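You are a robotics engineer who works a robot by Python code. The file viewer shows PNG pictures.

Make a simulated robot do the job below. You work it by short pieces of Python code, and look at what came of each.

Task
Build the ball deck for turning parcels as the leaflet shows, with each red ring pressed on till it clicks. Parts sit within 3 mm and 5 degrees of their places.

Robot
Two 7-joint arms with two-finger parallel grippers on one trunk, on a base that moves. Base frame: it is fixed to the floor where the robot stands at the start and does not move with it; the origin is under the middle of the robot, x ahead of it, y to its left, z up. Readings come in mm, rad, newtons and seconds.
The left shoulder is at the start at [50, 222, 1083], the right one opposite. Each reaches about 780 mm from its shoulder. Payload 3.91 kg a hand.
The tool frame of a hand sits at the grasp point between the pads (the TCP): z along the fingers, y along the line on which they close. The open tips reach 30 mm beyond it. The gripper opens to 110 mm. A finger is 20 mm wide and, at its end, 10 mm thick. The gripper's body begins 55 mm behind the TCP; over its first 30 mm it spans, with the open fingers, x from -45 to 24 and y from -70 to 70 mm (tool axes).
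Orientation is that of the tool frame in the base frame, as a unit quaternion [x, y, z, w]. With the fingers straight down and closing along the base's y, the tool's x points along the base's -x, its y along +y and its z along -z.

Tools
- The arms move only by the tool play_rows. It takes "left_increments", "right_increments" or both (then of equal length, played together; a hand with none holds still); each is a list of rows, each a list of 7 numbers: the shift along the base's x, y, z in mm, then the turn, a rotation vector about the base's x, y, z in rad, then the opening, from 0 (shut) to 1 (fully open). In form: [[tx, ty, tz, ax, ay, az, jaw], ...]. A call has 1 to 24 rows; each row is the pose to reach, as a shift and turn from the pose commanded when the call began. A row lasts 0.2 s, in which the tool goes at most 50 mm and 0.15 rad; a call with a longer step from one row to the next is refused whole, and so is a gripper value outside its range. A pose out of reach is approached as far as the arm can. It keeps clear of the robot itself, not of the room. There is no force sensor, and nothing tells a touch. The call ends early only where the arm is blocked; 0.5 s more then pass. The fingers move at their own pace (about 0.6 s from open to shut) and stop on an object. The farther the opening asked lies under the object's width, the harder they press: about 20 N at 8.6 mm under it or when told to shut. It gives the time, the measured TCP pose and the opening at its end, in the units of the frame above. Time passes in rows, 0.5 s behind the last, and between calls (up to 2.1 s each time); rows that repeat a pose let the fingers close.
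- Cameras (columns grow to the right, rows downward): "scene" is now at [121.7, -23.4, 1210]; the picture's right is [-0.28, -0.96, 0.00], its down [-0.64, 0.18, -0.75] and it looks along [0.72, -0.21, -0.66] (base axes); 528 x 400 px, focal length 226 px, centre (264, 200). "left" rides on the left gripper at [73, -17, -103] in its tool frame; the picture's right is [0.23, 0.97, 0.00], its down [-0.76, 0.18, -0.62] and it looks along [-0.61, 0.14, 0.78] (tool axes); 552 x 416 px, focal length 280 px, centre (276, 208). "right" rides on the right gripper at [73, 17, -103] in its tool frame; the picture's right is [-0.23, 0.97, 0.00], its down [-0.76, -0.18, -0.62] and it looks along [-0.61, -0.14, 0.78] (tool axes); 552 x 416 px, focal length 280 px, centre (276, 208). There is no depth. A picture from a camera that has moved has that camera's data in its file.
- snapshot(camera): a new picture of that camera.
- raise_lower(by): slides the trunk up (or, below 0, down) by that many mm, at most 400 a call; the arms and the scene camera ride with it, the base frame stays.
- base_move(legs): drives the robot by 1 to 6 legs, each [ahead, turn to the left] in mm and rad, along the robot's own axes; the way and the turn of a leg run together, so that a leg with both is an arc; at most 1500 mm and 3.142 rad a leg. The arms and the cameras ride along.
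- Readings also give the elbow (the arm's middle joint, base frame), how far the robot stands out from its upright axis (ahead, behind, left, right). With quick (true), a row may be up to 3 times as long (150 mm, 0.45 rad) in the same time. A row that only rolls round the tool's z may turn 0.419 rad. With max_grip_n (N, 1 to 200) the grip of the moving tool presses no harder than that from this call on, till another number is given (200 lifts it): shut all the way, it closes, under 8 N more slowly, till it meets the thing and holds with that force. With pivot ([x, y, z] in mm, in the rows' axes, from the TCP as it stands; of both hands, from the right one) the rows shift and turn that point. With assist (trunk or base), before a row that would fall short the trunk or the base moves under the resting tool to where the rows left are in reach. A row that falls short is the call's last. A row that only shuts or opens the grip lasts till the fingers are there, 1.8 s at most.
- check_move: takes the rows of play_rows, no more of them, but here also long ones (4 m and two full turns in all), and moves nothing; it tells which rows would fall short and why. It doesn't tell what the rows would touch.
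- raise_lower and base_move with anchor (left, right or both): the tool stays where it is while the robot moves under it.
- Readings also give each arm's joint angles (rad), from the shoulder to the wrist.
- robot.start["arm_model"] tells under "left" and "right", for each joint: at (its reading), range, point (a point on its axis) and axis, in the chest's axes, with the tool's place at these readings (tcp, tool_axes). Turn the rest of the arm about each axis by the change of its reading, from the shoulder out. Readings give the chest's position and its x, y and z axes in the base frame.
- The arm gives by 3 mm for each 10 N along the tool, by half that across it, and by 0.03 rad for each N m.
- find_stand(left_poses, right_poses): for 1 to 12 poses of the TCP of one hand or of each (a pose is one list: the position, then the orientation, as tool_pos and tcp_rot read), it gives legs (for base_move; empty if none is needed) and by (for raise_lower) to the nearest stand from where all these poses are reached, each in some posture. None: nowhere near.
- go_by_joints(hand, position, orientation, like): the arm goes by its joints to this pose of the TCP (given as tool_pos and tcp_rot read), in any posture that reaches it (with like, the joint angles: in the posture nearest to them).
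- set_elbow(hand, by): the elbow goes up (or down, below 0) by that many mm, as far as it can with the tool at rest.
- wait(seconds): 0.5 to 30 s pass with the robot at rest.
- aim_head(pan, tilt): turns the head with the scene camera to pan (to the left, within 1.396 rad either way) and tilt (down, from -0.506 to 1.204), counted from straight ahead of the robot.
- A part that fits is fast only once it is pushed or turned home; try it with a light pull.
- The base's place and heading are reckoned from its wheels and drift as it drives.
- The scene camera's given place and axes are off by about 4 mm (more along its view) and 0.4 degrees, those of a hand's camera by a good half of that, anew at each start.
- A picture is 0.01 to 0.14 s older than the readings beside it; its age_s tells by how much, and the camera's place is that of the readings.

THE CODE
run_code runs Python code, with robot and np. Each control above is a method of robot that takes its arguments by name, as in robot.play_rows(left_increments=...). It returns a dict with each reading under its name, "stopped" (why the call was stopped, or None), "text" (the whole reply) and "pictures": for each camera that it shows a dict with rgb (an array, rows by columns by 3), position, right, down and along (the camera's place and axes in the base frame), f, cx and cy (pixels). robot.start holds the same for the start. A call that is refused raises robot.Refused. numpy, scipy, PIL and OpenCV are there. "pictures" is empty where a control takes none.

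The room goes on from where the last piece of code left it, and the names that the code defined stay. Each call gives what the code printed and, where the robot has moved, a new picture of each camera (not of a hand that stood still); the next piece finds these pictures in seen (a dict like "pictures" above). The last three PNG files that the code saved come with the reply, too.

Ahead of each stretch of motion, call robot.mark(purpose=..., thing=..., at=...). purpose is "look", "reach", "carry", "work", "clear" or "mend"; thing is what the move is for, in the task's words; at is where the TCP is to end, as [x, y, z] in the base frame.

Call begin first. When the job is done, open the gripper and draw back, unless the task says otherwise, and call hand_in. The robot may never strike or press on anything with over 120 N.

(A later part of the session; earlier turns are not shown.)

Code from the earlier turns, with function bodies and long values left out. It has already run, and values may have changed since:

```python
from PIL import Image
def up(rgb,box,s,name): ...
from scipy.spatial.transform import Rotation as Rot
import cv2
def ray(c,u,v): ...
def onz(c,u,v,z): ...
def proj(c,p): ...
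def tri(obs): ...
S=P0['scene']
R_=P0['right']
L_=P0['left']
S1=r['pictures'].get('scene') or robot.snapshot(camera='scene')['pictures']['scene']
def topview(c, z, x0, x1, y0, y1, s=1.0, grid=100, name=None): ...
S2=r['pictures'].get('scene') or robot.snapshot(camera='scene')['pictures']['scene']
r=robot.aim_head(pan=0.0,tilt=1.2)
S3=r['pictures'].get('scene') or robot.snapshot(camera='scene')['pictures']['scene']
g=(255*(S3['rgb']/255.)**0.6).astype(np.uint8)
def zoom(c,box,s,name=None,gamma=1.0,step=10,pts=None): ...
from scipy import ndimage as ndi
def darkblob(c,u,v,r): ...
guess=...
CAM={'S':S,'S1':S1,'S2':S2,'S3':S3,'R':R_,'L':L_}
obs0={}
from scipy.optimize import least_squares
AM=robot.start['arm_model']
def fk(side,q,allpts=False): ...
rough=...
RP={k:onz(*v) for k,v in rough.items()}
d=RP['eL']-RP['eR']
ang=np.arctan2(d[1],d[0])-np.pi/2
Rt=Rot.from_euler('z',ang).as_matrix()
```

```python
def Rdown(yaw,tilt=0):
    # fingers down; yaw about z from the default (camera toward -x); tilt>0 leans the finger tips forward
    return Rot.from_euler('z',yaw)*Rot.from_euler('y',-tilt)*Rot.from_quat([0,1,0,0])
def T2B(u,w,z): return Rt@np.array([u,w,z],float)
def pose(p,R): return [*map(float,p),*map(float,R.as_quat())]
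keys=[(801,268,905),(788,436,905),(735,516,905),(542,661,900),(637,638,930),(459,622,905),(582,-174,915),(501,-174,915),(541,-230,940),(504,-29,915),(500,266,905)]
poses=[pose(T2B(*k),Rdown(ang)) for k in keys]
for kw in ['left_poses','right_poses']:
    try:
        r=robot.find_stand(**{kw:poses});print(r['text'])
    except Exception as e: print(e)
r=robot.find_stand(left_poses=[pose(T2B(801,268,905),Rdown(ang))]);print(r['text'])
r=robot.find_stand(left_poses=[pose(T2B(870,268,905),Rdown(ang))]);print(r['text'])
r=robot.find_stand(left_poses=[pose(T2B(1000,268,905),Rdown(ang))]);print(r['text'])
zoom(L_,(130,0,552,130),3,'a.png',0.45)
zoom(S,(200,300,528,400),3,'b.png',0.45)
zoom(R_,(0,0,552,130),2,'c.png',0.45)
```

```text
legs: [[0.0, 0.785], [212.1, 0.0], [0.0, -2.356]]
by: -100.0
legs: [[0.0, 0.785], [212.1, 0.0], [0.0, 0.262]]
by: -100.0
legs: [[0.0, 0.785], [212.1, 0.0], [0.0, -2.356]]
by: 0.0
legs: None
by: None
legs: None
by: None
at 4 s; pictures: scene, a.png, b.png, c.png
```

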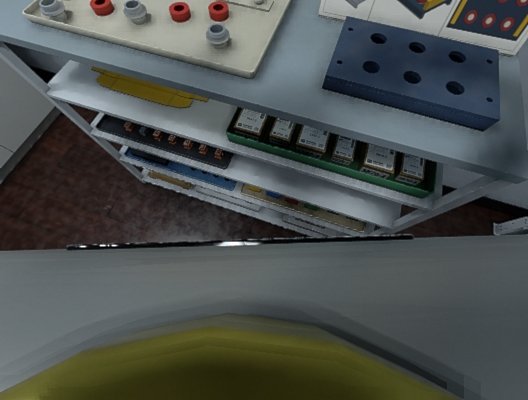

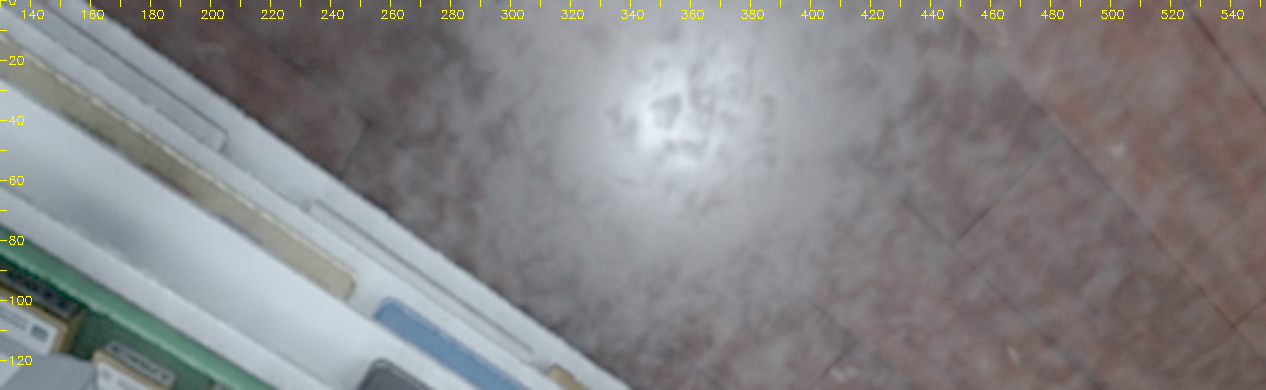

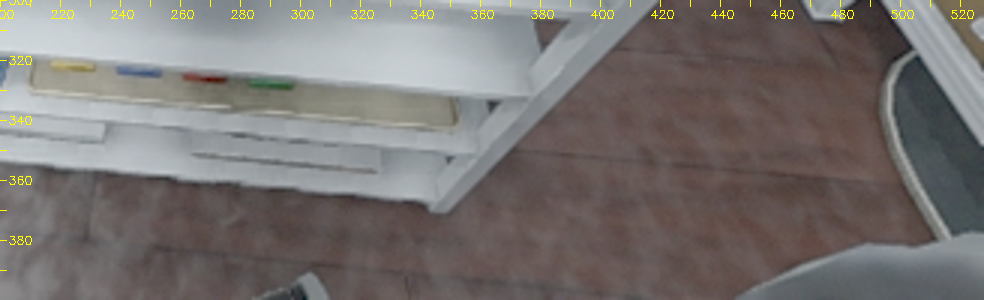

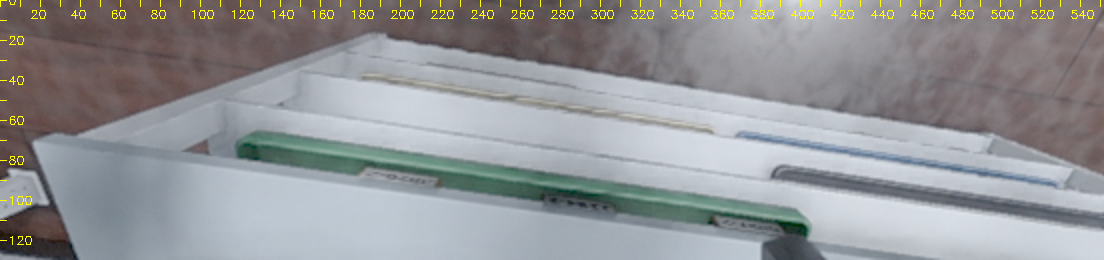

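```python
def ik(side,p,Rm,q0,wel=0.0):
    rg=np.array(AM[side]['range'])
    q0=np.clip(q0,rg[:,0]+.021,rg[:,1]-.021)
    def f(q):
        t,T,pts=fk(side,q,True)
        return np.r_[t-p,300*cv2.Rodrigues(T@Rm.T)[0].ravel(),0.5*(q-q0),wel*(pts[3][2]-100)]
    s=least_squares(f,q0,bounds=(rg[:,0]+.02,rg[:,1]-.02),max_nfev=60)
    t,T,pts=fk(side,s.x,True)
    return s.x,np.linalg.norm(s.fun[:6]),pts
np.set_printoptions(suppress=True,precision=2,linewidth=170)
def evalstand(bx,by,h,cz):
    Rc=Rot.from_euler('z',h).as_matrix();c=np.array([bx,by,cz])
    print('stand',bx,by,h,cz,'shoulder uw',(Rt.T@(c+Rc@[50,222,0])).round(0))
    q=np.array(AM['left']['at'])
    for k in [(504,-29,915),(541,-230,940),(582,-174,915),(500,266,905),(801,268,905),(788,436,905),(735,516,905),(637,638,930),(542,661,900),(459,622,905),(512,455,905)]:
        p=Rc.T@(T2B(*k)-c);Rm=Rc.T@Rdown(ang).as_matrix()
        q,e,pts=ik('left',p,Rm,q,0.005)
        print(k,q,round(e,1),'elbow z',round(pts[3][2]+cz),'d',round(np.linalg.norm(pts[5]-pts[1])))
evalstand(153,149,-np.pi/2,1083)
evalstand(160,150,-1.4,1083)
```

```text
stand 153 149 -1.5707963267948966 1083 shoulder uw [ 316.  225. 1083.]
(504, -29, 915) [ 1.84  1.31 -1.79  2.14 -1.49  1.57 -1.11] 0.0 elbow z 1104 d 316
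(541, -230, 940) [ 1.85  0.65 -1.91  1.18 -1.3   1.5  -1.45] 0.0 elbow z 1145 d 509
(582, -174, 915) [ 1.92  0.85 -2.06  1.37 -1.3   1.41 -1.49] 0.0 elbow z 1147 d 480
(500, 266, 905) [ 1.91  2.55 -1.57  2.49 -1.54  1.95 -1.97] 33.7 elbow z 1004 d 225
(801, 268, 905) [ 1.85  1.95 -1.65  1.32 -1.71  1.72 -2.57] 0.0 elbow z 1056 d 487
(788, 436, 905) [ 1.55  2.19 -1.53  1.13 -1.57  1.59 -2.98] 1.6 elbow z 1088 d 516
(735, 516, 905) [ 1.52  2.44 -1.55  1.33 -1.57  1.55 -2.98] 30.3 elbow z 1094 d 486
(637, 638, 930) [ 1.39  2.55 -1.61  1.27 -1.54  1.55 -2.98] 113.5 elbow z 1125 d 495
(542, 661, 900) [ 0.7   2.55 -2.31  1.78 -1.15  0.41 -2.98] 137.8 elbow z 1257 d 401
(459, 622, 905) [ 0.38  2.55 -2.55  1.78 -2.84 -0.69 -1.37] 39.2 elbow z 1300 d 400
(512, 455, 905) [-0.19  2.5  -2.16  2.2  -2.28 -0.68 -1.62] 0.0 elbow z 1310 d 302
stand 160 150 -1.4 1083 shoulder uw [ 314.  266. 1083.]
(504, -29, 915) [ 1.87  1.   -1.86  1.99 -1.44  1.47 -1.13] 0.0 elbow z 1130 d 352
(541, -230, 940) [ 1.81  0.3  -1.95  0.87 -1.2   1.49 -1.59] 0.0 elbow z 1145 d 548
(582, -174, 915) [ 1.83  0.53 -1.99  1.13 -1.25  1.42 -1.57] 0.0 elbow z 1143 d 516
(500, 266, 905) [ 1.07  2.31 -1.25  2.49 -1.36  1.29 -1.9 ] 32.3 elbow z 1178 d 225
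(801, 268, 905) [ 0.71  1.75 -0.85  1.32 -1.41  1.47 -2.48] 0.0 elbow z 1120 d 487
(788, 436, 905) [ 0.84  2.03 -1.32  1.21 -1.13  1.3  -2.93] 0.0 elbow z 1163 d 504
(735, 516, 905) [ 1.55  2.22 -1.53  1.33 -1.57  1.59 -2.98] 5.7 elbow z 1088 d 485
(637, 638, 930) [ 1.48  2.55 -1.5   1.52 -1.59  1.6  -2.98] 68.6 elbow z 1106 d 452
(542, 661, 900) [ 0.85  2.55 -1.97  1.72 -1.23  0.81 -2.98] 108.5 elbow z 1233 d 411
(459, 622, 905) [ 0.39  2.55 -2.29  2.18 -1.26  0.03 -2.98] 108.1 elbow z 1298 d 308
(512, 455, 905) [ 0.29  2.55 -1.75  2.27 -0.86  0.35 -2.98] 64.4 elbow z 1307 d 284
at 4 s; pictures: none, as the robot has not moved
```

```python
import time
def probe(bx,by,h,rad=545):
    Rc=Rot.from_euler('z',h).as_matrix();c=np.array([bx,by,0])
    Lp=[];Rp=[]
    for a in [-10,45,100]:
        a=np.radians(a)
        Lp.append(pose(c+Rc@[50+rad*np.cos(a),222+rad*np.sin(a),900],Rdown(h+a)))
        Rp.append(pose(c+Rc@[50+rad*np.cos(a),-222-rad*np.sin(a),900],Rdown(h-a)))
    t=time.time();r=robot.find_stand(left_poses=Lp,right_poses=Rp)
    out=None
    if r['legs'] is not None:
        x,y,hh=3.2,-.7,0
        for d,tn in r['legs']:
            x+=d*np.cos(hh+tn/2);y+=d*np.sin(hh+tn/2);hh+=tn
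        out=(round(x),round(y),round(np.degrees(hh)),r['by'],'u,w',(Rt.T@[x,y,0]).round(0)[:2])
    print((bx,by,round(np.degrees(h))),'->',out,round(time.time()-t,1))
for h in [30,0,-30,-60,-90]:
    probe(153,149,np.radians(h))
probe(203,149,np.radians(-30));probe(203,199,np.radians(-60));probe(153,199,np.radians(-60));probe(153,299,np.radians(-60))
```

```text
(153, 149, 30) -> (153, 149, 30, 0.0, 'u,w', array([ 91., 194.])) 0.4
(153, 149, 0) -> (153, 149, 0, 0.0, 'u,w', array([ 91., 194.])) 0.4
(153, 149, -30) -> (153, 149, -30, 0.0, 'u,w', array([ 91., 194.])) 0.4
(153, 149, -60) -> (153, 149, -60, 0.0, 'u,w', array([ 91., 194.])) 0.7
(153, 149, -90) -> (153, 149, -90, 0.0, 'u,w', array([ 91., 194.])) 0.4
(203, 149, -30) -> None 0.4
(203, 199, -60) -> None 0.3
(153, 199, -60) -> None 0.4
(153, 299, -60) -> (153, 299, -60, 0.0, 'u,w', array([ 38., 334.])) 0.4
at 4 s; pictures: scene
```

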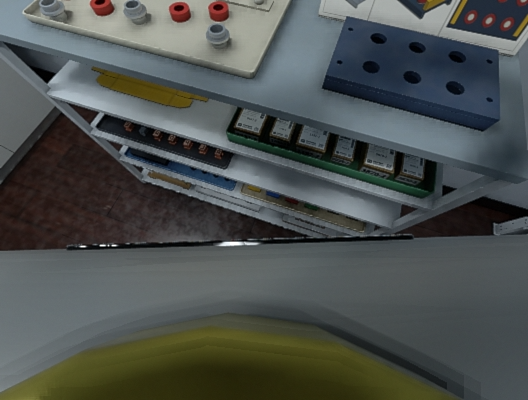

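```python
for b in [(303,449),(153,-1),(303,299),(3,-301),(303,149),(303,-1)]:
    print('u',(Rt.T@[*b,0]).round(0))
    for h in [60,30,0,-30,-60,-90,-120]:
        probe(*b,np.radians(h))
```

```text
u [126. 527.   0.]
(303, 449, 60) -> None 0.4
(303, 449, 30) -> None 0.4
(303, 449, 0) -> None 0.4
(303, 449, -30) -> None 0.4
(303, 449, -60) -> None 0.4
(303, 449, -90) -> None 0.4
(303, 449, -120) -> None 0.3
u [144.  53.   0.]
(153, -1, 60) -> None 0.4
(153, -1, 30) -> None 0.5
(153, -1, 0) -> None 0.5
(153, -1, -30) -> None 0.4
(153, -1, -60) -> None 0.4
(153, -1, -90) -> None 0.4
(153, -1, -120) -> None 0.4
u [178. 387.   0.]
(303, 299, 60) -> None 0.4
(303, 299, 30) -> None 0.3
(303, 299, 0) -> None 0.4
(303, 299, -30) -> None 0.4
(303, 299, -60) -> None 0.3
(303, 299, -90) -> None 0.4
(303, 299, -120) -> None 0.3
u [ 109. -281.    0.]
(3, -301, 60) -> None 0.4
(3, -301, 30) -> None 0.3
(3, -301, 0) -> None 0.5
(3, -301, -30) -> None 0.4
(3, -301, -60) -> None 0.4
(3, -301, -90) -> None 0.4
(3, -301, -120) -> None 0.3
u [231. 246.   0.]
(303, 149, 60) -> None 0.4
(303, 149, 30) -> None 0.5
(303, 149, 0) -> None 0.4
(303, 149, -30) -> None 0.3
(303, 149, -60) -> None 0.3
(303, 149, -90) -> None 0.3
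(303, 149, -120) -> None 0.3
u [284. 106.   0.]
(303, -1, 60) -> None 0.4
(303, -1, 30) -> None 0.4
(303, -1, 0) -> None 0.4
(303, -1, -30) -> None 0.4
(303, -1, -60) -> None 0.3
(303, -1, -90) -> None 0.4
(303, -1, -120) -> None 0.4
at 4 s; pictures: scene
```

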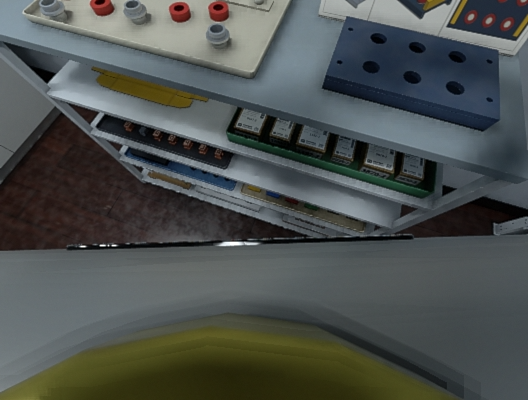

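```python
def stand_from(phi,u0,ws):
    w0=ws-(222*np.cos(phi)-50*np.sin(phi));b=T2B(u0,w0,0);return b[0],b[1],ang-phi
def evalstand2(phi,u0,ws,cz,chk=True):
    bx,by,h=stand_from(np.radians(phi),u0,ws)
    Rc=Rot.from_euler('z',h).as_matrix();c=np.array([bx,by,cz])
    sh=Rt.T@(c+Rc@[50,222,0])
    print('stand',round(bx),round(by),round(h,3),cz,'shoulder uw',sh.round(0))
    q=np.array(AM['left']['at'])
    seq=[(504,-29,915,0),(541,-230,950,0),(582,-174,915,0),(584,-29,915,0),(500,266,905,0),(500,266,960,0),(801,268,905,10),(788,436,905,25),(735,516,905,30),(637,638,940,0),(637,638,1000,0),(542,661,900,45),(459,622,905,45),(512,455,905,30)]
    p0=np.array(robot.start['left_tool_pos']);R0=Rot.from_quat(robot.start['left_tcp_rot'])
    for k in seq:
        p=Rc.T@(T2B(*k[:3])-c);Rm=Rc.T@Rdown(ang+np.radians(k[3])).as_matrix()
        q,e,pts=ik('left',p,Rm,q,0.005)
        print(k,q,round(e,1),'elbow z',round(pts[3][2]+cz),'d',round(np.linalg.norm(pts[5]-pts[1])))
    if chk:
        rows=[]
        for k in [(504,-29,1000,0)]+seq:
            p=Rc.T@(T2B(*k[:3])-c)+[0,0,1083];Rm=Rot.from_matrix(Rc.T)*Rdown(ang+np.radians(k[3]))
            rows.append([*(p-p0),*(Rm*R0.inv()).as_rotvec(),0.5])
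        print(robot.check_move(left_increments=[list(map(float,r)) for r in rows])['text'])
evalstand2(40,85,255,1083)
evalstand2(45,85,255,1033)
```

```text
stand 121 80 -1.058 1083 shoulder uw [ 266.  255. 1083.]
(504, -29, 915, 0) [ 1.85  0.74 -1.85  1.91 -1.4   1.43 -1.31] 0.0 elbow z 1143 d 371
(541, -230, 950, 0) [ 1.8  -0.01 -1.88  0.74 -1.19  1.53 -1.74] 0.0 elbow z 1144 d 560
(582, -174, 915, 0) [ 1.79  0.22 -1.94  1.   -1.22  1.43 -1.73] 0.0 elbow z 1139 d 533
(584, -29, 915, 0) [ 1.91  0.73 -1.97  1.65 -1.33  1.39 -1.6 ] 0.0 elbow z 1153 d 427
(500, 266, 905, 0) [ 1.45  1.94 -1.42  2.46 -1.51  1.56 -1.92] 0.0 elbow z 1097 d 234
(500, 266, 960, 0) [ 1.17  1.98 -0.96  2.42 -1.29  1.61 -1.94] 0.0 elbow z 1134 d 243
(801, 268, 905, 10) [ 1.53  1.2  -1.45  0.98 -1.63  1.63 -2.49] 0.0 elbow z 1080 d 535
(788, 436, 905, 25) [ 1.56  1.44 -1.5   0.83 -1.61  1.61 -2.62] 0.0 elbow z 1084 d 552
(735, 516, 905, 30) [ 1.57  1.68 -1.52  0.97 -1.6   1.61 -2.63] 0.0 elbow z 1084 d 537
(637, 638, 940, 0) [ 1.36  2.13 -1.39  1.41 -1.57  1.55 -2.98] 80.3 elbow z 1116 d 472
(637, 638, 1000, 0) [ 1.33  2.12 -1.19  1.38 -1.57  1.73 -2.98] 85.3 elbow z 1124 d 477
(542, 661, 900, 45) [ 1.25  2.31 -1.6   1.3  -1.29  1.38 -2.7 ] 0.0 elbow z 1140 d 491
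(459, 622, 905, 45) [ 0.62  2.55 -1.78  1.71 -0.67  0.85 -2.95] 0.0 elbow z 1272 d 415
(512, 455, 905, 30) [ 0.71  2.51 -1.38  2.14 -1.13  0.94 -2.37] 0.0 elbow z 1258 d 317
left hand would fall short: row 11, 12, 13, 14, 15 (row 11: joint 7 at its end (1 is at the shoulder); short by 77.0 mm and 0.262 rad; another posture of the arm reaches the last pose; with assist the robot looks for a place from which the rows are in reach)
stand 127 95 -1.145 1033 shoulder uw [ 277.  255. 1033.]
(504, -29, 915, 0) [ 1.91  0.82 -1.75  1.91 -1.33  1.56 -1.28] 0.0 elbow z 1102 d 370
(541, -230, 950, 0) [ 1.85  0.06 -1.79  0.72 -1.24  1.65 -1.72] 0.0 elbow z 1110 d 562
(582, -174, 915, 0) [ 1.85  0.31 -1.88  1.02 -1.23  1.54 -1.7 ] 0.0 elbow z 1108 d 531
(584, -29, 915, 0) [ 2.03  0.81 -1.97  1.66 -1.27  1.49 -1.58] 0.0 elbow z 1122 d 424
(500, 266, 905, 0) [ 1.53  2.02 -1.25  2.47 -1.33  1.73 -1.89] 0.0 elbow z 1044 d 231
(500, 266, 960, 0) [ 1.2   2.06 -0.78  2.39 -1.12  1.74 -1.91] 0.0 elbow z 1093 d 252
(801, 268, 905, 10) [ 1.45  1.3  -1.15  1.05 -1.76  1.81 -2.47] 0.0 elbow z 1029 d 527
(788, 436, 905, 25) [ 1.31  1.55 -1.03  0.9  -1.75  1.79 -2.6 ] 0.0 elbow z 1037 d 545
(735, 516, 905, 30) [ 1.21  1.82 -1.14  1.02 -1.54  1.69 -2.61] 0.0 elbow z 1061 d 530
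(637, 638, 940, 0) [ 1.38  2.23 -1.26  1.42 -1.57  1.71 -2.98] 82.7 elbow z 1070 d 470
(637, 638, 1000, 0) [ 1.34  2.2  -1.05  1.37 -1.57  1.88 -2.98] 88.7 elbow z 1080 d 479
(542, 661, 900, 45) [ 1.28  2.45 -1.48  1.32 -1.33  1.53 -2.7 ] 0.0 elbow z 1097 d 488
(459, 622, 905, 45) [ 1.75  2.55 -1.29  1.56 -1.73  1.99 -2.61] 35.8 elbow z 996 d 444
(512, 455, 905, 30) [ 1.68  2.51 -1.35  2.15 -1.49  1.85 -2.19] 0.0 elbow z 1013 d 314
left hand would fall short: row 11, 12, 13, 14, 15 (row 11: joint 7 at its end (1 is at the shoulder); short by 76.0 mm and 0.262 rad; another posture of the arm reaches the last pose; with assist the robot looks for a place from which the rows are in reach)
at 4 s; pictures: scene
```

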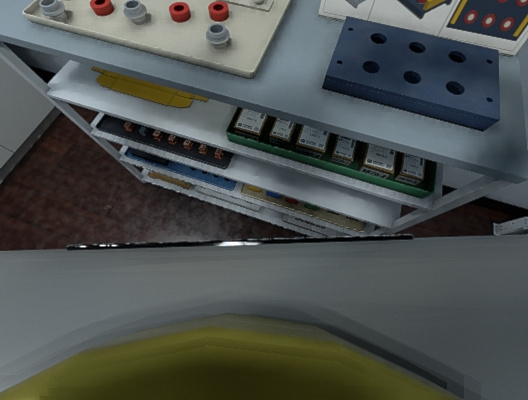

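```python
bx,by,h=stand_from(np.radians(40),88,255)
dx,dy=bx-3.2,by+0.7;a=np.arctan2(dy,dx);L=np.hypot(dx,dy)
print(bx,by,h,a,L)
robot.mark(purpose="reach",thing="stand at the bench, in reach of the tray and the deck plate",at=[float(bx+254*np.cos(h)-114*np.sin(h)),float(by+254*np.sin(h)+114*np.cos(h)),1167])
r=robot.base_move(legs=[[0,float(a)],[float(L),0],[0,float(h-a)]])
print(r['text'],r['stopped'],r['pictures'].keys())
r=robot.aim_head(pan=0.35,tilt=0.62)
print(r['text'],r['pictures'].keys())
```

```text
123.5781337817951 78.61036294048091 -1.0578240560176622 0.5825670613649342 144.15626508250887
time: 11.5
left_tool_pos: [345.2, -80.6, 1167.5]
left_tcp_rot: [0.496, 0.868, -0.001, 0.0]
left_grip_width: 110.3
left_joint angles: [2.096, 0.576, -1.098, 1.965, -0.794, 2.011, -1.457]
left_elbow: [575.1, 36.7, 1221.4]
right_tool_pos: [155.1, -258.6, 1114.3]
right_tcp_rot: [0.496, 0.868, 0.001, 0.0]
right_grip_width: 109.9
right_joint angles: [1.918, 0.679, -1.143, 1.99, -1.012, 2.011, -1.641]
right_elbow: [-80.0, -359.4, 1172.4]
trunk travel left (down, up): [-325.0, 157.0]
robot x, y, heading: [118.3, 77.2, -1.038]
stands out: [357.0, 293.0, 438.0, 463.0]
chest position: [118.5, 80.9, 1082.9]
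chest axes: [[0.508, -0.8614, 0.0], [0.8614, 0.508, -0.0003], [0.0002, 0.0001, 1.0]]
head pan, tilt: [-0.03, 1.199] None dict_keys([])
time: 13.1
left_tool_pos: [345.0, -80.8, 1167.6]
left_tcp_rot: [0.496, 0.868, -0.001, 0.0]
left_grip_width: 110.3
left_joint angles: [2.096, 0.576, -1.098, 1.965, -0.794, 2.011, -1.457]
left_elbow: [575.1, 36.7, 1221.4]
right_tool_pos: [154.8, -258.8, 1114.3]
right_tcp_rot: [0.496, 0.868, 0.001, 0.0]
right_grip_width: 109.9
right_joint angles: [1.918, 0.679, -1.143, 1.99, -1.012, 2.011, -1.641]
right_elbow: [-80.0, -359.4, 1172.4]
trunk travel left (down, up): [-325.0, 157.0]
robot x, y, heading: [118.2, 77.2, -1.038]
stands out: [357.0, 293.0, 438.0, 463.0]
chest position: [118.3, 80.8, 1082.9]
chest axes: [[0.5078, -0.8614, 0.0], [0.8614, 0.5078, 0.0], [0.0, 0.0, 1.0]]
head pan, tilt: [0.347, 0.62] dict_keys([])
at 13 s; pictures: scene, right, left
```

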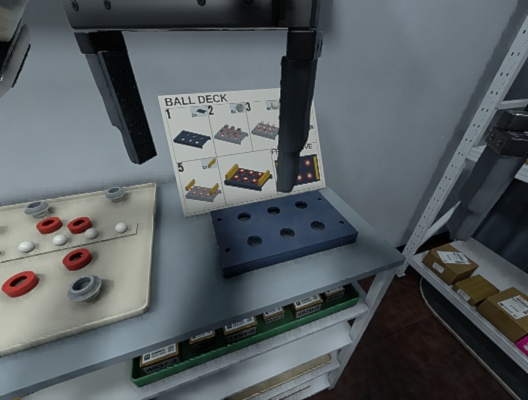

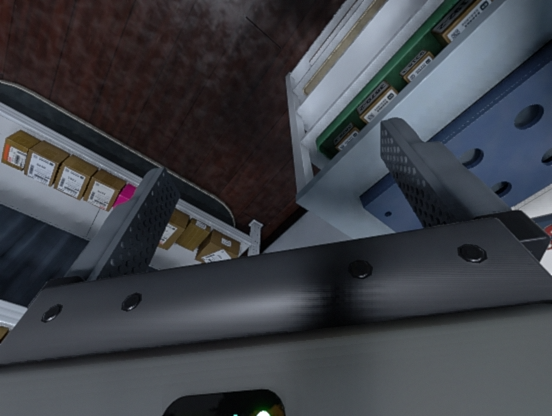

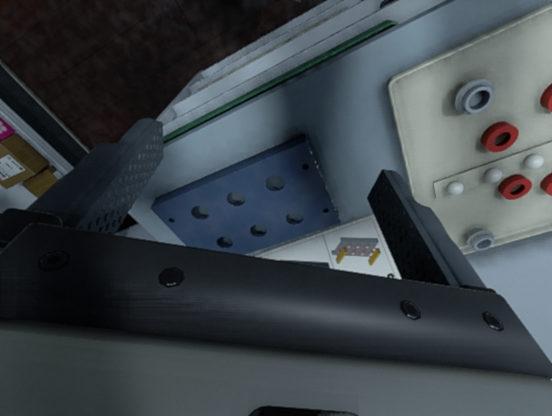

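```python
LOG={}
def snap(cam,name):
    r=robot.snapshot(camera=cam);c=dict(r['pictures'][cam]);c['cam']=cam
    c['rd']={k:v for k,v in r.items() if k not in('pictures','text')}
    LOG[name]=c;return c
A0=snap('scene','A0');AL=snap('left','AL');AR=snap('right','AR')
print(AL['rd'])
def mount(c,side,rd):
    R=Rot.from_quat(rd[side+'_tcp_rot']).as_matrix();p=np.array(rd[side+'_tool_pos'])
    return R.T@(c['position']-p),R.T@np.array([c['right'],c['down'],c['along']]).T
np.set_printoptions(suppress=True,precision=4,linewidth=170)
print(mount(L_,'left',robot.start));print(mount(AL,'left',last:=AL['rd'] if 'left_tool_pos' in AL['rd'] else r))
print(mount(R_,'right',robot.start));print(mount(AR,'right',last))
zoom(AL,(130,110,370,280),5,'a.png',0.7)
zoom(AL,(380,50,552,270),5,'b.png',0.8)
zoom(A0,(150,85,370,285),5,'c.png',0.8)
```

```text
{'stopped': None, 'taken': ''}
(array([  72.6067,  -14.9933, -103.2852]), array([[ 0.2297, -0.7604, -0.6076],
       [ 0.9733,  0.1819,  0.1401],
       [ 0.004 , -0.6236,  0.7818]]))
(array([  74.8375,  -14.2844, -101.7497]), array([[ 0.2277, -0.7616, -0.6068],
       [ 0.9737,  0.178 ,  0.1419],
       [-0.    , -0.6232,  0.7822]]))
(array([  74.0425,   16.362 , -104.8195]), array([[-0.2248, -0.7609, -0.6087],
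       [ 0.9744, -0.1741, -0.142 ],
       [ 0.0021, -0.6252,  0.7805]]))
(array([  72.9087,   17.6652, -104.7972]), array([[-0.2268, -0.7605, -0.6083],
       [ 0.974 , -0.1757, -0.1434],
       [ 0.0022, -0.625 ,  0.7805]]))
at 13 s; pictures: a.png, b.png, c.png
```

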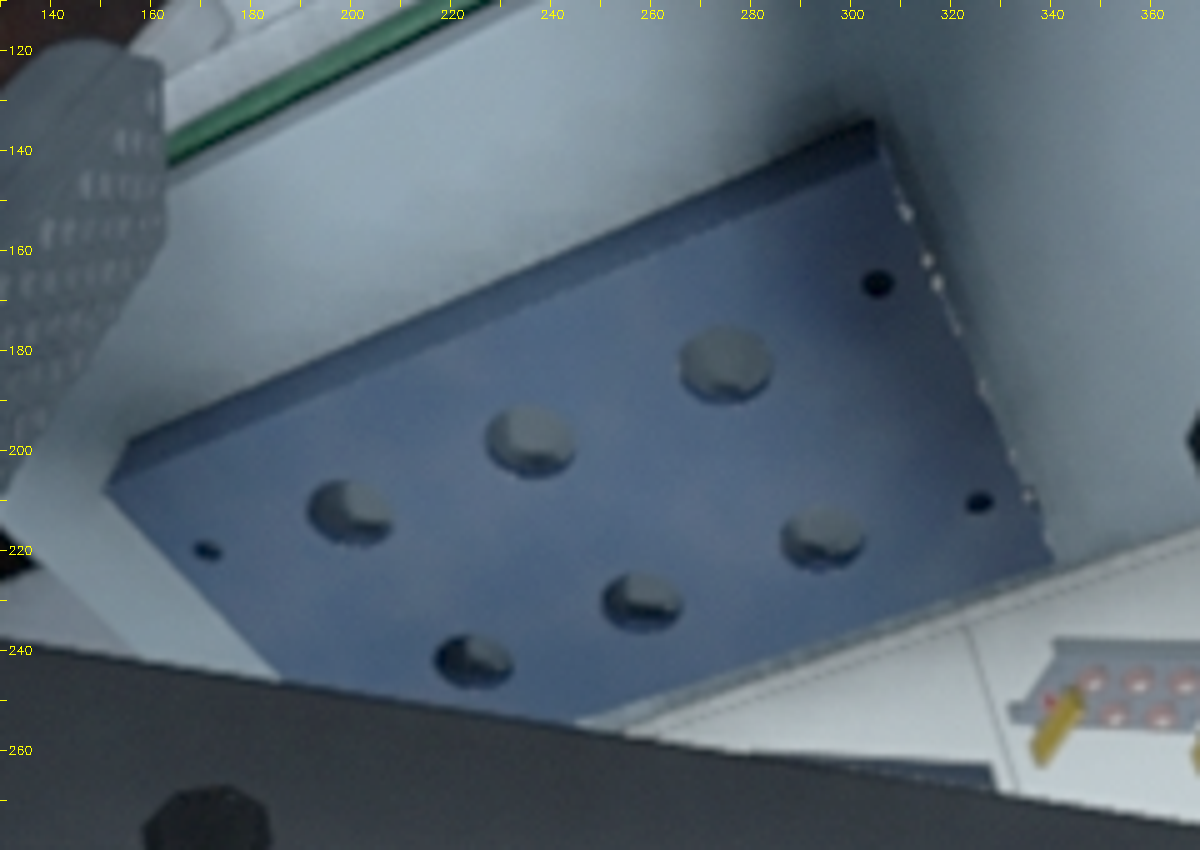

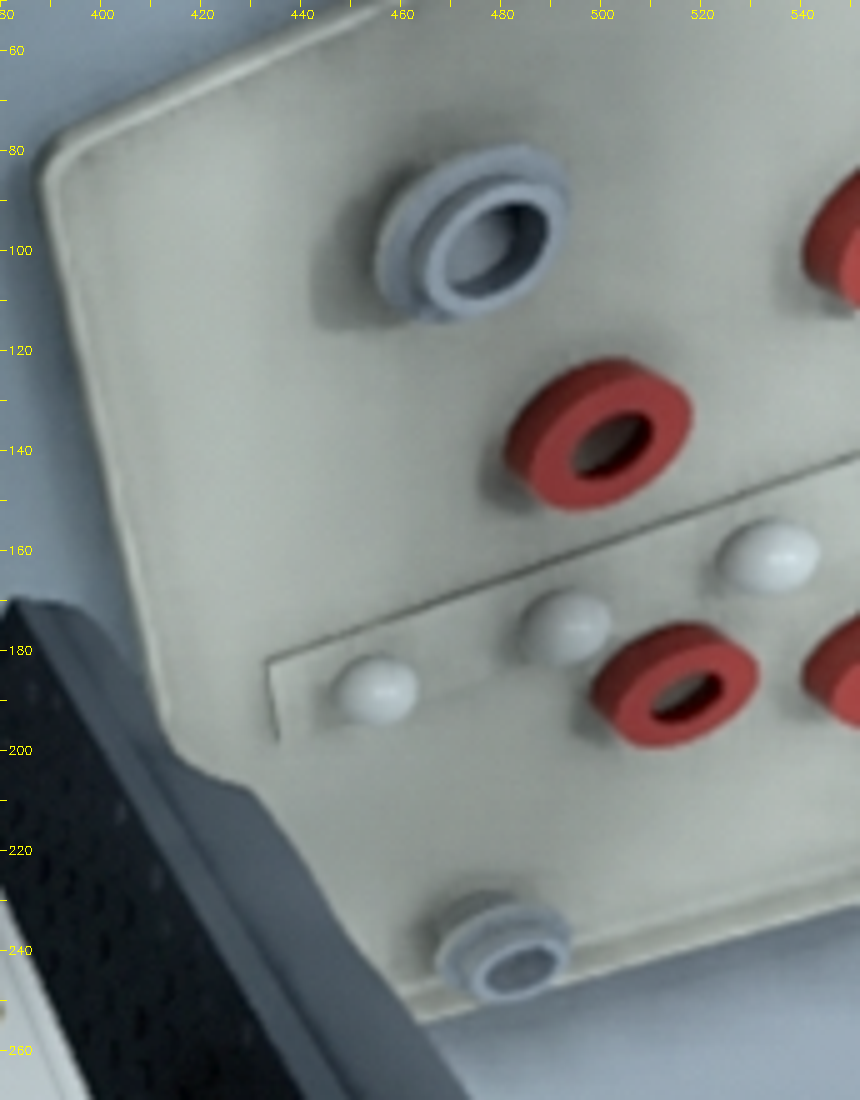

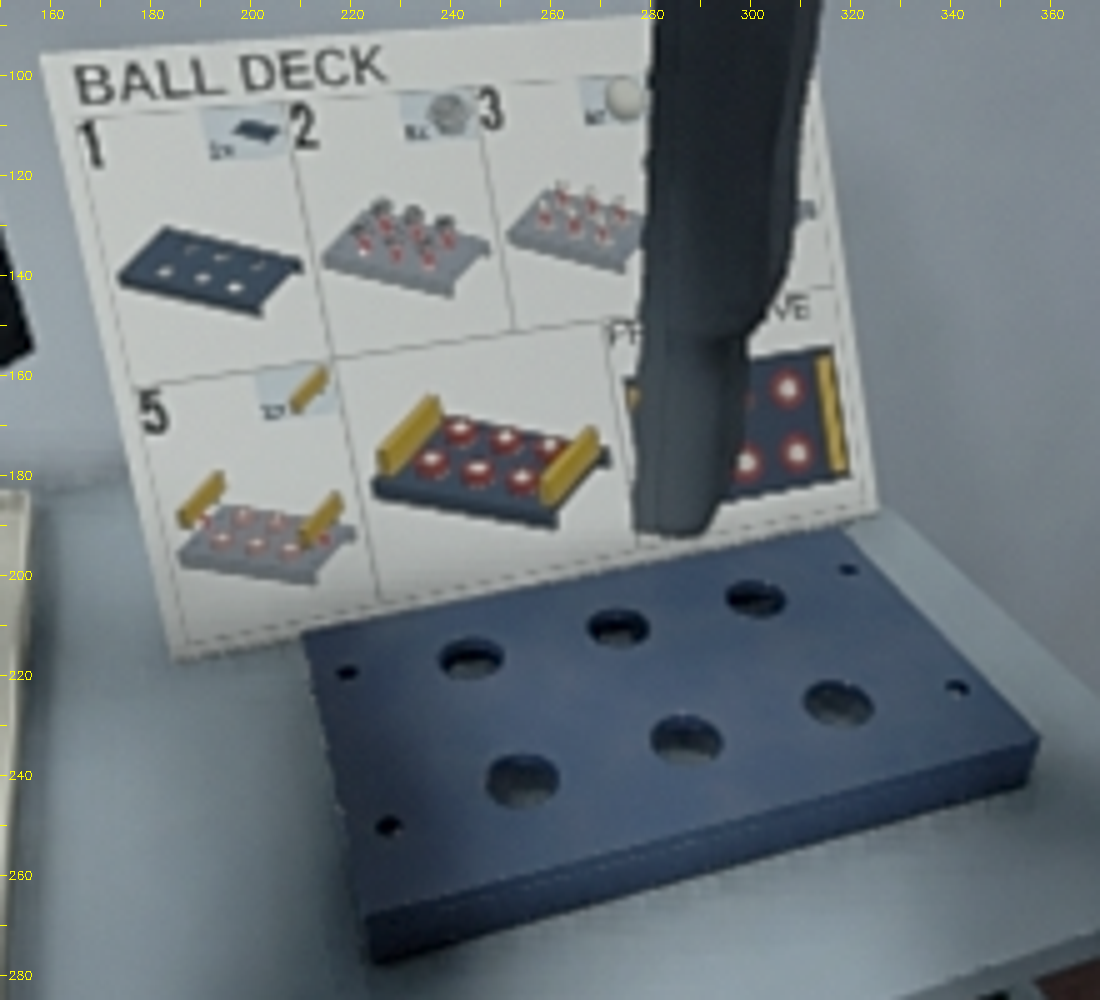

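```python
def fkbase(rd,side='left'):
    t,T=fk(side,np.array(rd[side+'_joint angles']));C=np.array(rd['chest axes']).T
    return np.array(rd['chest position'])+C@t,C@T
for rd,c,s in [(robot.start,L_,'left'),(r,AL,'left'),(robot.start,R_,'right'),(r,AR,'right')]:
    t,T=fkbase(rd,s);print(t,rd[s+'_tool_pos'],(Rot.from_matrix(T)*Rot.from_quat(rd[s+'_tcp_rot']).inv()).as_rotvec(),T.T@(c['position']-t))
print({k:v for k,v in r.items() if k not in('text','pictures')})
for k in seen: print(k,seen[k]['position'],LOG[{'scene':'A0','left':'AL','right':'AR'}[k]]['position'])
AL2=robot.snapshot(camera='left');print(AL2['text'],AL2['pictures']['left']['position'],np.abs(AL2['pictures']['left']['rgb'].astype(int)-AL['rgb']).mean())
```

```text
[ 255.0057  115.1065 1166.2783] [254.1, 114.4, 1166.6] [-0.0008 -0.0023  0.0014] [  73.2982  -15.6792 -103.7615]
[ 346.6964  -80.5426 1166.3877] [345.0, -80.8, 1167.6] [0.0026 0.0002 0.0003] [  75.7201  -15.7356 -102.7986]
[ 311.2207 -141.234  1116.1823] [311.5, -140.1, 1114.4] [-0.0024 -0.0024  0.0021] [  73.4758   17.4025 -103.255 ]
[ 154.7674 -258.4052 1115.748 ] [154.8, -258.8, 1114.3] [-0.002   0.0009 -0.0007] [  72.4218   17.2586 -103.4755]
{'stopped': None, 'time': 13.1, 'left_tool_pos': [345.0, -80.8, 1167.6], 'left_tcp_rot': [0.496, 0.868, -0.001, 0.0], 'left_grip_width': 110.3, 'left_joint angles': [2.096, 0.576, -1.098, 1.965, -0.794, 2.011, -1.457], 'left_elbow': [575.1, 36.7, 1221.4], 'right_tool_pos': [154.8, -258.8, 1114.3], 'right_tcp_rot': [0.496, 0.868, 0.001, 0.0], 'right_grip_width': 109.9, 'right_joint angles': [1.918, 0.679, -1.143, 1.99, -1.012, 2.011, -1.641], 'right_elbow': [-80.0, -359.4, 1172.4], 'trunk travel left (down, up)': [-325.0, 157.0], 'robot x, y, heading': [118.2, 77.2, -1.038], 'stands out': [357.0, 293.0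, 438.0, 463.0], 'chest position': [118.3, 80.8, 1082.9], 'chest axes': [[0.5078, -0.8614, 0.0], [0.8614, 0.5078, 0.0], [0.0, 0.0, 1.0]], 'head pan, tilt': [0.347, 0.62]}
scene [ 206.9  -10.2 1218.9] [ 206.9  -10.2 1218.9]
right [ 132.9 -187.2 1219.2] [ 132.9 -187.2 1219.2]
left [ 294.8  -23.4 1269.3] [ 294.8  -23.4 1269.3]
taken [ 294.8  -23.4 1269.3] 11.320205081753995
at 13 s; pictures: none, as the robot has not moved
```

```python
ims=[robot.snapshot(camera='left')['pictures']['left']['rgb'].astype(float) for i in range(5)]
print([i.mean((0,1)).round(1) for i in ims],[np.std((i/i.mean()-ims[0]/ims[0].mean())*ims[0].mean()).round(2) for i in ims])
def snap(cam,name,rd=None,n=4):
    ps=[robot.snapshot(camera=cam)['pictures'][cam] for i in range(n)]
    c=dict(ps[-1]);c['cam']=cam;c['rd']=rd;c['name']=name
    f=np.mean([p['rgb'].astype(np.float32) for p in ps],0);c['img']=f;c['rgb']=np.clip(f+.5,0,255).astype(np.uint8)
    LOG[name]=c;return c
RD=r
A0=snap('scene','A0',r);AL=snap('left','AL',r);AR=snap('right','AR',r)
def circ(cen,rad,n=48,a0=0,a1=2*np.pi):
    t=np.linspace(a0,a1,n,endpoint=False);return np.asarray(cen,float)+np.c_[rad*np.cos(t),rad*np.sin(t),0*t]
def samp(img,uv):
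    return np.stack([ndi.map_coordinates(img[...,k],[uv[...,1]-.5,uv[...,0]-.5],order=1,mode='nearest') for k in range(3)],-1)
def edges(c,uv,nrm,w=3.0,thr=3.0,sign=0,chan=None):
    img=c.get('img');
    if img is None: img=c['rgb'].astype(np.float32)
    s=np.arange(-w-1,w+1.01,0.25)
    tn=np.c_[-nrm[:,1],nrm[:,0]]
    pr=np.mean([samp(img,uv[:,None,:]+nrm[:,None,:]*s[None,:,None]+o*tn[:,None,:]) for o in(-.7,0,.7)],0)
    g=ndi.gaussian_filter1d(pr,2.5,axis=1,order=1,mode='nearest')*4
    if chan is not None: m=g@np.array(chan,float)
    elif sign: m=sign*g.mean(-1)*1.73
    else: m=np.linalg.norm(g,axis=-1)
    k=np.argmax(m[:,4:-4],1)+4;i=np.arange(len(k))
    a,b,d=m[i,k-1],m[i,k],m[i,k+1];ok=(b>thr)&(b>=a)&(b>=d)
    off=s[k]+0.25*np.clip(0.5*(a-d)/np.minimum(a-2*b+d,-1e-6),-1,1)
    ok&=(uv[:,0]>3)&(uv[:,0]<img.shape[1]-3)&(uv[:,1]>3)&(uv[:,1]<img.shape[0]-3)
    return uv+nrm*off[:,None],ok,b
def circ_edges(c,cen,rad,n=40,shift=(0,0),**kw):
    uv=proj(c,circ(cen,rad,n))+shift;t=np.roll(uv,-1,0)-np.roll(uv,1,0);nr=np.c_[t[:,1],-t[:,0]];nr/=np.linalg.norm(nr,axis=1)[:,None]
    if np.mean(np.sum(nr*(uv-uv.mean(0)),1))<0: nr=-nr
    e,ok,b=edges(c,uv,nr,**kw);return e,ok,b
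def backz(c,uv,z):
    uv=np.atleast_2d(uv);d=c['along']+np.outer((uv[:,0]-c['cx'])/c['f'],c['right'])+np.outer((uv[:,1]-c['cy'])/c['f'],c['down'])
    return c['position']+d*((z-c['position'][2])/d[:,2])[:,None]
def fitcircle(c,uv0,z,rad,fixr=False,ws=(3,2,1.5),n=40,**kw):
    cen=backz(c,uv0,z)[0];rr=rad
    for w in ws:
        e,ok,b=circ_edges(c,cen,rr,n=n,w=w,**kw);P=backz(c,e[ok],z)
        sc=np.linalg.norm(cen-c['position'])/c['f']
        f=lambda x:np.r_[(np.hypot(P[:,0]-x[0],P[:,1]-x[1])-x[2])/sc,(x[2]-rad)*(30 if fixr else .1)]
        s=least_squares(f,[cen[0],cen[1],rr],loss='soft_l1',f_scale=0.25);cen=np.array([s.x[0],s.x[1],z]);rr=s.x[2]
    res=s.fun[:-1];good=np.abs(res)<0.8
    return dict(cen=cen,r=rr,uv=proj(c,cen),e=e[ok][good],rms=np.sqrt(np.mean(res[good]**2)),n=good.sum())
guess['A0']={'h00':(254.4,241.2),'h01':(287.4,233),'h02':(317.6,225.6),'h10':(244,216.6),'h11':(273.6,210.4),'h12':(301,204.6),'p00':(227.6,250),'p10':(219.2,219.4),'p01':(341.6,222.6),'p11':(319.6,199)}
guess['AL']={'h00':(275,182.8),'h01':(236,198.2),'h02':(199.8,212.4),'h10':(294.4,217.4),'h11':(258.4,230.4),'h12':(224.6,242.2),'p00':(305.4,166.6),'p10':(325.8,210.4),'p01':(171.4,220)}
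guess['AR']={'h00':(528,116),'h11':(500,188),'p01':(388,214)}
CAM.update(A0=A0,AL=AL,AR=AR)
OB={}
for cn,d in guess.items():
    for k,uv in d.items():
        f=fitcircle(CAM[cn],obs0.get((cn,k),uv),885,14.5 if k[0]=='h' else 4.5,ws=(2.5,1.5,1.2) if k[0]=='h' else (1.5,1))
        OB[cn,k]=f;print(cn,k,f['cen'].round(1),round(f['r'],2),round(f['rms'],2),f['n'])
zoom(AL,(130,110,370,280),5,'a.png',0.7,pts=np.vstack([OB[k]['e'] for k in OB if k[0]=='AL']))
zoom(AR,(350,60,552,240),5,'b.png',0.7,pts=np.vstack([OB[k]['e'] for k in OB if k[0]=='AR']))
```

```text
[array([58. , 65.3, 69.8]), array([67.9, 76.1, 81.3]), array([62.2, 69.8, 74.6]), array([64.3, 72.2, 77.2]), array([65.7, 73.7, 78.7])] [np.float64(0.0), np.float64(1.51), np.float64(1.18), np.float64(1.29), np.float64(1.37)]
S h00 [ 461.9 -204.9  885. ] 14.92 0.11 40
S h01 [ 435.1 -272.1  885. ] 14.99 0.17 40
S h02 [ 408.6 -339.1  885. ] 14.9 0.11 40
S h10 [ 537.  -234.4  885. ] 14.48 0.09 40
S h11 [ 510.7 -301.6  885. ] 14.64 0.16 40
S h12 [ 483.9 -368.8  885. ] 14.92 0.1 40
S p00 [ 475.3 -150.3  885. ] 4.4 0.14 40
S p01 [ 380.9 -388.1  885. ] 4.72 0.06 40
S p10 [ 565.4 -185.   885. ] 4.75 0.09 40
S p11 [ 470.4 -422.8  885. ] 4.69 0.11 40
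S1 h00 [ 457.9 -203.8  885. ] 15.08 0.15 40
S1 h01 [ 431.7 -270.9  885. ] 15.26 0.09 40
S1 h10 [ 533.5 -233.4  885. ] 14.92 0.07 40
S1 h11 [ 507.  -300.3  885. ] 14.94 0.09 40
S1 p00 [ 471.4 -149.   885. ] 4.49 0.11 40
S1 p10 [ 561.  -183.9  885. ] 4.68 0.06 40
S2 h00 [ 464.6 -207.2  885. ] 15.15 0.11 40
S2 h01 [ 437.8 -274.4  885. ] 15.05 0.07 40
S2 h02 [ 411.  -341.6  885. ] 15.07 0.06 40
S2 h10 [ 540.4 -237.2  885. ] 14.98 0.11 40
S2 h11 [ 513.4 -304.1  885. ] 14.98 0.1 40
S2 h12 [ 486.4 -371.4  885. ] 15.0 0.07 40
S2 p00 [ 478.6 -152.4  885. ] 4.28 0.21 40
S2 p10 [ 568.6 -187.9  885. ] 4.46 0.04 40
S2 p01 [ 383.1 -390.2  885. ] 4.44 0.09 40
S2 p11 [ 472.8 -425.8  885. ] 4.5 0.08 40
S3 h00 [ 458.1 -203.6  885. ] 15.0 0.09 40
S3 h01 [ 431.2 -270.2  885. ] 14.95 0.08 40
S3 h02 [ 404.6 -336.7  885. ] 14.95 0.12 40
S3 h10 [ 532.9 -233.1  885. ] 14.98 0.08 40
S3 h11 [ 506.1 -299.6  885. ] 14.86 0.08 40
S3 h12 [ 479.2 -366.1  885. ] 14.96 0.08 40
S3 p00 [ 471.8 -149.2  885. ] 4.43 0.05 40
S3 p10 [ 560.8 -184.2  885. ] 4.45 0.07 40
S3 p01 [ 376.8 -385.1  885. ] 4.64 0.06 40
S3 p11 [ 465.4 -419.9  885. ] 4.65 0.08 40
R h00 [ 462.1 -219.3  885. ] 15.3 0.16 40
R h01 [ 435.2 -287.1  885. ] 15.55 0.13 38
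R h10 [ 538.1 -249.7  885. ] 15.33 0.12 40
R h11 [ 511.  -317.4  885. ] 15.36 0.1 40
R p00 [ 475.9 -164.   885. ] 5.0 0.1 29
R p10 [ 566.4 -200.1  885. ] 4.38 0.13 40
R p01 [ 380.1 -404.2  885. ] 4.97 0.07 40
A0 h00 [ 470.2 -202.4  885. ] 15.07 0.19 39
A0 h01 [ 444.7 -270.   885. ] 15.1 0.09 35
A0 h02 [ 418.6 -337.2  885. ] 15.04 0.16 37
A0 h10 [ 546.1 -231.2  885. ] 14.87 0.14 40
A0 h11 [ 520.2 -298.8  885. ] 14.74 0.1 40
A0 h12 [ 494.4 -366.4  885. ] 14.75 0.19 40
A0 p00 [ 484.2 -147.4  885. ] 4.5 0.17 40
A0 p10 [ 573.8 -182.1  885. ] 4.62 0.04 40
A0 p01 [ 391.9 -387.4  885. ] 4.53 0.21 40
A0 p11 [ 481.3 -421.2  885. ] 4.74 0.09 40
AL h00 [ 469.3 -209.3  885. ] 15.73 0.24 40
AL h01 [ 442.7 -278.   885. ] 15.67 0.16 40
AL h02 [ 416. -347.  885.] 15.35 0.21 40
AL h10 [ 546.2 -239.5  885. ] 15.28 0.3 38
AL h11 [ 519.8 -307.9  885. ] 15.53 0.18 40
AL h12 [ 493.4 -376.8  885. ] 15.29 0.15 40
AL p00 [ 482.5 -153.7  885. ] 5.01 0.07 40
AL p10 [ 573.8 -189.   885. ] 4.62 0.03 40
AL p01 [ 388.5 -397.9  885. ] 4.45 0.11 40
AR h00 [ 462.6 -215.9  885. ] 15.5 0.1 40
AR h11 [ 513.6 -311.6  885. ] 13.89 0.37 26
AR p01 [ 382.2 -401.3  885. ] 4.9 0.08 40
at 13 s; pictures: a.png, b.png
```

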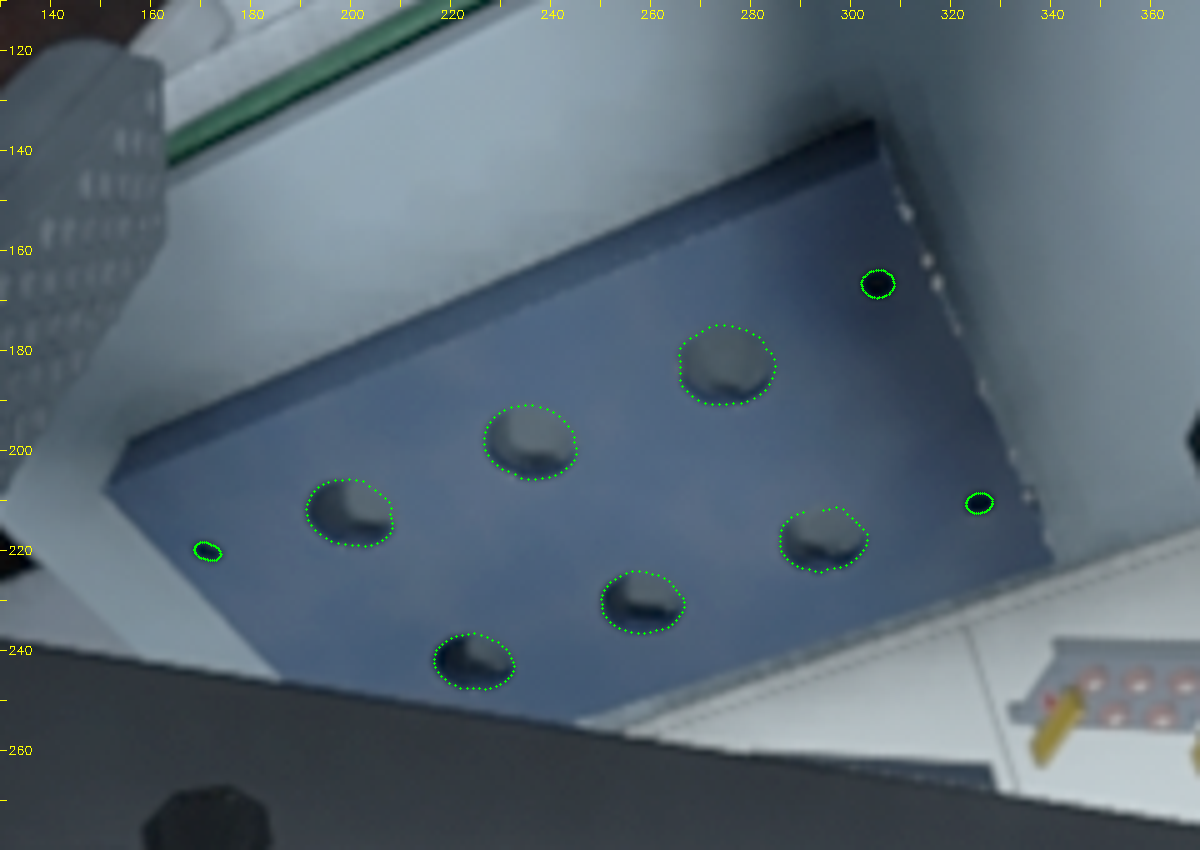

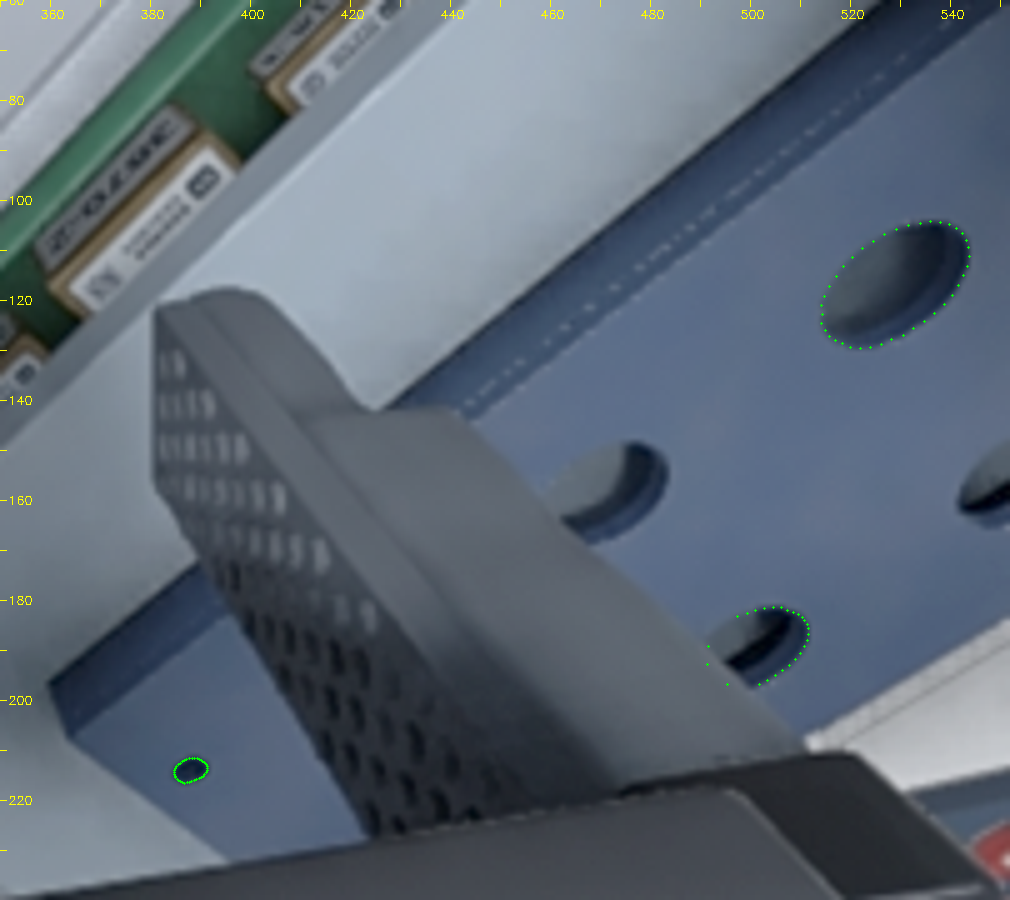

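```python
del OB['AR','h11']
def rv(v): return cv2.Rodrigues(np.asarray(v,float))[0]
def cam_adj(c,m=np.zeros(6),n=np.zeros(6),odo=None):
    Rc=np.array([c['right'],c['down'],c['along']]).T
    U,_,Vt=np.linalg.svd(Rc);Rc=U@Vt
    p=c['position']+Rc@m[:3]+n[:3];R=rv(n[3:])@Rc@rv(m[3:])
    if odo is not None:
        Ro=rv([0,0,odo[2]]);p=Ro@p+[odo[0],odo[1],0];R=Ro@R
    d=dict(c);d.update(position=p,right=R[:,0],down=R[:,1],along=R[:,2]);return d
def plate_pts(pl,dim):
    R=rv([0,0,pl[3]]);o={}
    for i in(0,1):
        for j in(0,1,2): o['h%d%d'%(i,j)]=pl[:3]+R@[(i-.5)*dim[1],(1-j)*dim[0],0]
        for j in(0,1): o['p%d%d'%(i,j)]=pl[:3]+R@[(i-.5)*dim[3],(.5-j)*dim[2],0]
    return o
def solve(P,fun,**kw):
    ks=list(P);sz=[len(P[k]) for k in ks];ix=np.cumsum([0]+sz)
    un=lambda x:{k:x[ix[i]:ix[i+1]] for i,k in enumerate(ks)}
    s=least_squares(lambda x:fun(un(x)),np.concatenate([np.asarray(P[k],float) for k in ks]),x_scale='jac',**kw)
    cov=np.linalg.pinv(s.jac.T@s.jac);return un(s.x),un(np.sqrt(np.diag(cov))),s
which={'S':'scene','S1':'scene','S2':'scene','S3':'scene','A0':'scene','R':'right','AR':'right','AL':'left'}
def fun(P):
    res=[];pts=plate_pts(P['pl'],P['dim'])
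    for cn,w in which.items():
        c=cam_adj(CAM[cn],P[w],P[cn],P['odo'] if cn[0]!='A' else None)
        for (a,k),f in OB.items():
            if a==cn: res+=list((proj(c,pts[k])-f['uv'])/0.15)
        res+=list(P[cn]/np.array([.7,.7,.7,.003,.003,.003]))
    res+=list(P['scene']/[3,3,5,.006,.006,.006]);res+=list(P['left']/[2,2,3,.004,.004,.004]);res+=list(P['right']/[2,2,3,.004,.004,.004])
    res+=list(P['odo']/[10,10,.02])
    return np.array(res)
P={'pl':[480,-285,885,ang],'dim':[72,80,256,96],'odo':np.zeros(3),**{k:np.zeros(6) for k in ['scene','left','right',*which]}}
P,SD,s=solve(P,fun,loss='soft_l1',f_scale=2)
for k in P: print(k,P[k],SD[k])
print(np.sqrt(np.mean(s.fun**2)))
```

```text
pl [ 483.1889 -297.5154  878.298    -0.3716] [3.7546 3.5179 4.369  0.0033]
dim [ 74.0805  83.115  262.822   98.6124] [0.7984 0.9368 2.8264 1.1089]
odo [3.035  1.6767 0.0063] [1.6321 1.6147 0.003 ]
scene [ 5.9969  0.0458 -0.692   0.0007  0.0058  0.0009] [1.2166 1.2221 1.6266 0.0021 0.0022 0.0024]
left [-1.2787  0.2275  4.4468  0.0011  0.0003  0.002 ] [1.642  1.5496 1.9223 0.003  0.0031 0.0031]
right [ 2.0492 -0.1339  0.9667  0.0017  0.0024 -0.0012] [1.5277 1.5738 2.0651 0.0028 0.0028 0.0026]
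S [ 0.1813  0.0113 -0.0159 -0.001   0.     -0.0001] [0.6199 0.5979 0.6111 0.0017 0.0017 0.0017]
S1 [ 0.1675  0.0427  0.1641 -0.0001 -0.0004  0.0001] [0.6404 0.6312 0.6442 0.002  0.0019 0.0019]
S2 [-0.272  -0.1942 -0.0791 -0.      0.0006 -0.0004] [0.6617 0.6436 0.6134 0.0018 0.0019 0.0018]
S3 [-0.2997  0.1256  0.0819 -0.0005  0.001   0.0001] [0.6378 0.5826 0.5978 0.0018 0.0017 0.0017]
A0 [-0.09   -0.0359  0.0358  0.0003 -0.0016 -0.0004] [0.6628 0.6641 0.6187 0.0019 0.0021 0.0024]
R [ 0.2318  0.0214 -0.029  -0.0005 -0.0005 -0.    ] [0.6786 0.6657 0.6415 0.0024 0.0023 0.0025]
AR [ 0.0846  0.2377 -0.0222  0.0018 -0.0005  0.0014] [0.6698 0.6858 0.6478 0.0024 0.0024 0.0026]
AL [-0.0093 -0.2089 -0.1351  0.001  -0.0002 -0.0008] [0.6874 0.6943 0.6929 0.0026 0.0026 0.0027]
0.3937915799315423
at 13 s; pictures: none, as the robot has not moved
```

```python
def adj(cn): return cam_adj(CAM[cn],P[which[cn]],P[cn],P['odo'] if cn[0]!='A' else None)
aS,aS1,aS3,aA0,aAL=[adj(k) for k in['S','S1','S3','A0','AL']]
zoom(A0,(0,175,170,330),7,'a.png',0.8)
zoom(S3,(10,0,260,80),5,'b.png',0.8)
print('cA top',tri([(aAL,477.5,101.5),(aS,169,190),(aS1,287,207),(aA0,83,283)]))
print('r1 top',tri([(aAL,502.3,139.2),(aS,169.5,172),(aA0,76,256)]))
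print('b1',tri([(aAL,455.6,188.2),(aS,202.3,161),(aA0,121,228)]))
print('cD top',tri([(aAL,484,243.8),(aS,205,132),(aA0,113,189.5)]))
t=onz(aA0,224,268,878.3);print('plate corner',t,[ (z,proj(aA0,[t[0],t[1],z])) for z in (858,854,850,846)])
```

```text
cA top (array([580.9616,  73.3218, 877.0255]), [array([ 0.7, -0. ]), array([-0.3,  0.1]), array([ 0.5, -0.1]), array([0.2, 0.4])])
r1 top (array([667.4489,  76.1595, 871.9342]), [array([-0.2,  0.2]), array([-0.4, -0.1]), array([0.4, 0. ])])
b1 (array([710.6955, -11.3345, 864.9698]), [array([ 0.2, -0.2]), array([-0.1,  0.1]), array([ 0.2, -0.2])])
cD top (array([852.6434, -33.2314, 888.7636]), [array([0.2, 0.3]), array([-0.6, -0.4]), array([0.9, 0.6])])
plate corner [ 452.9956 -128.9644  878.3   ] [(858, array([225.089, 274.932])), (854, array([225.2965, 276.253 ])), (850, array([225.5018, 277.5598])), (846, array([225.7049, 278.8526]))]
at 13 s; pictures: a.png, b.png
```

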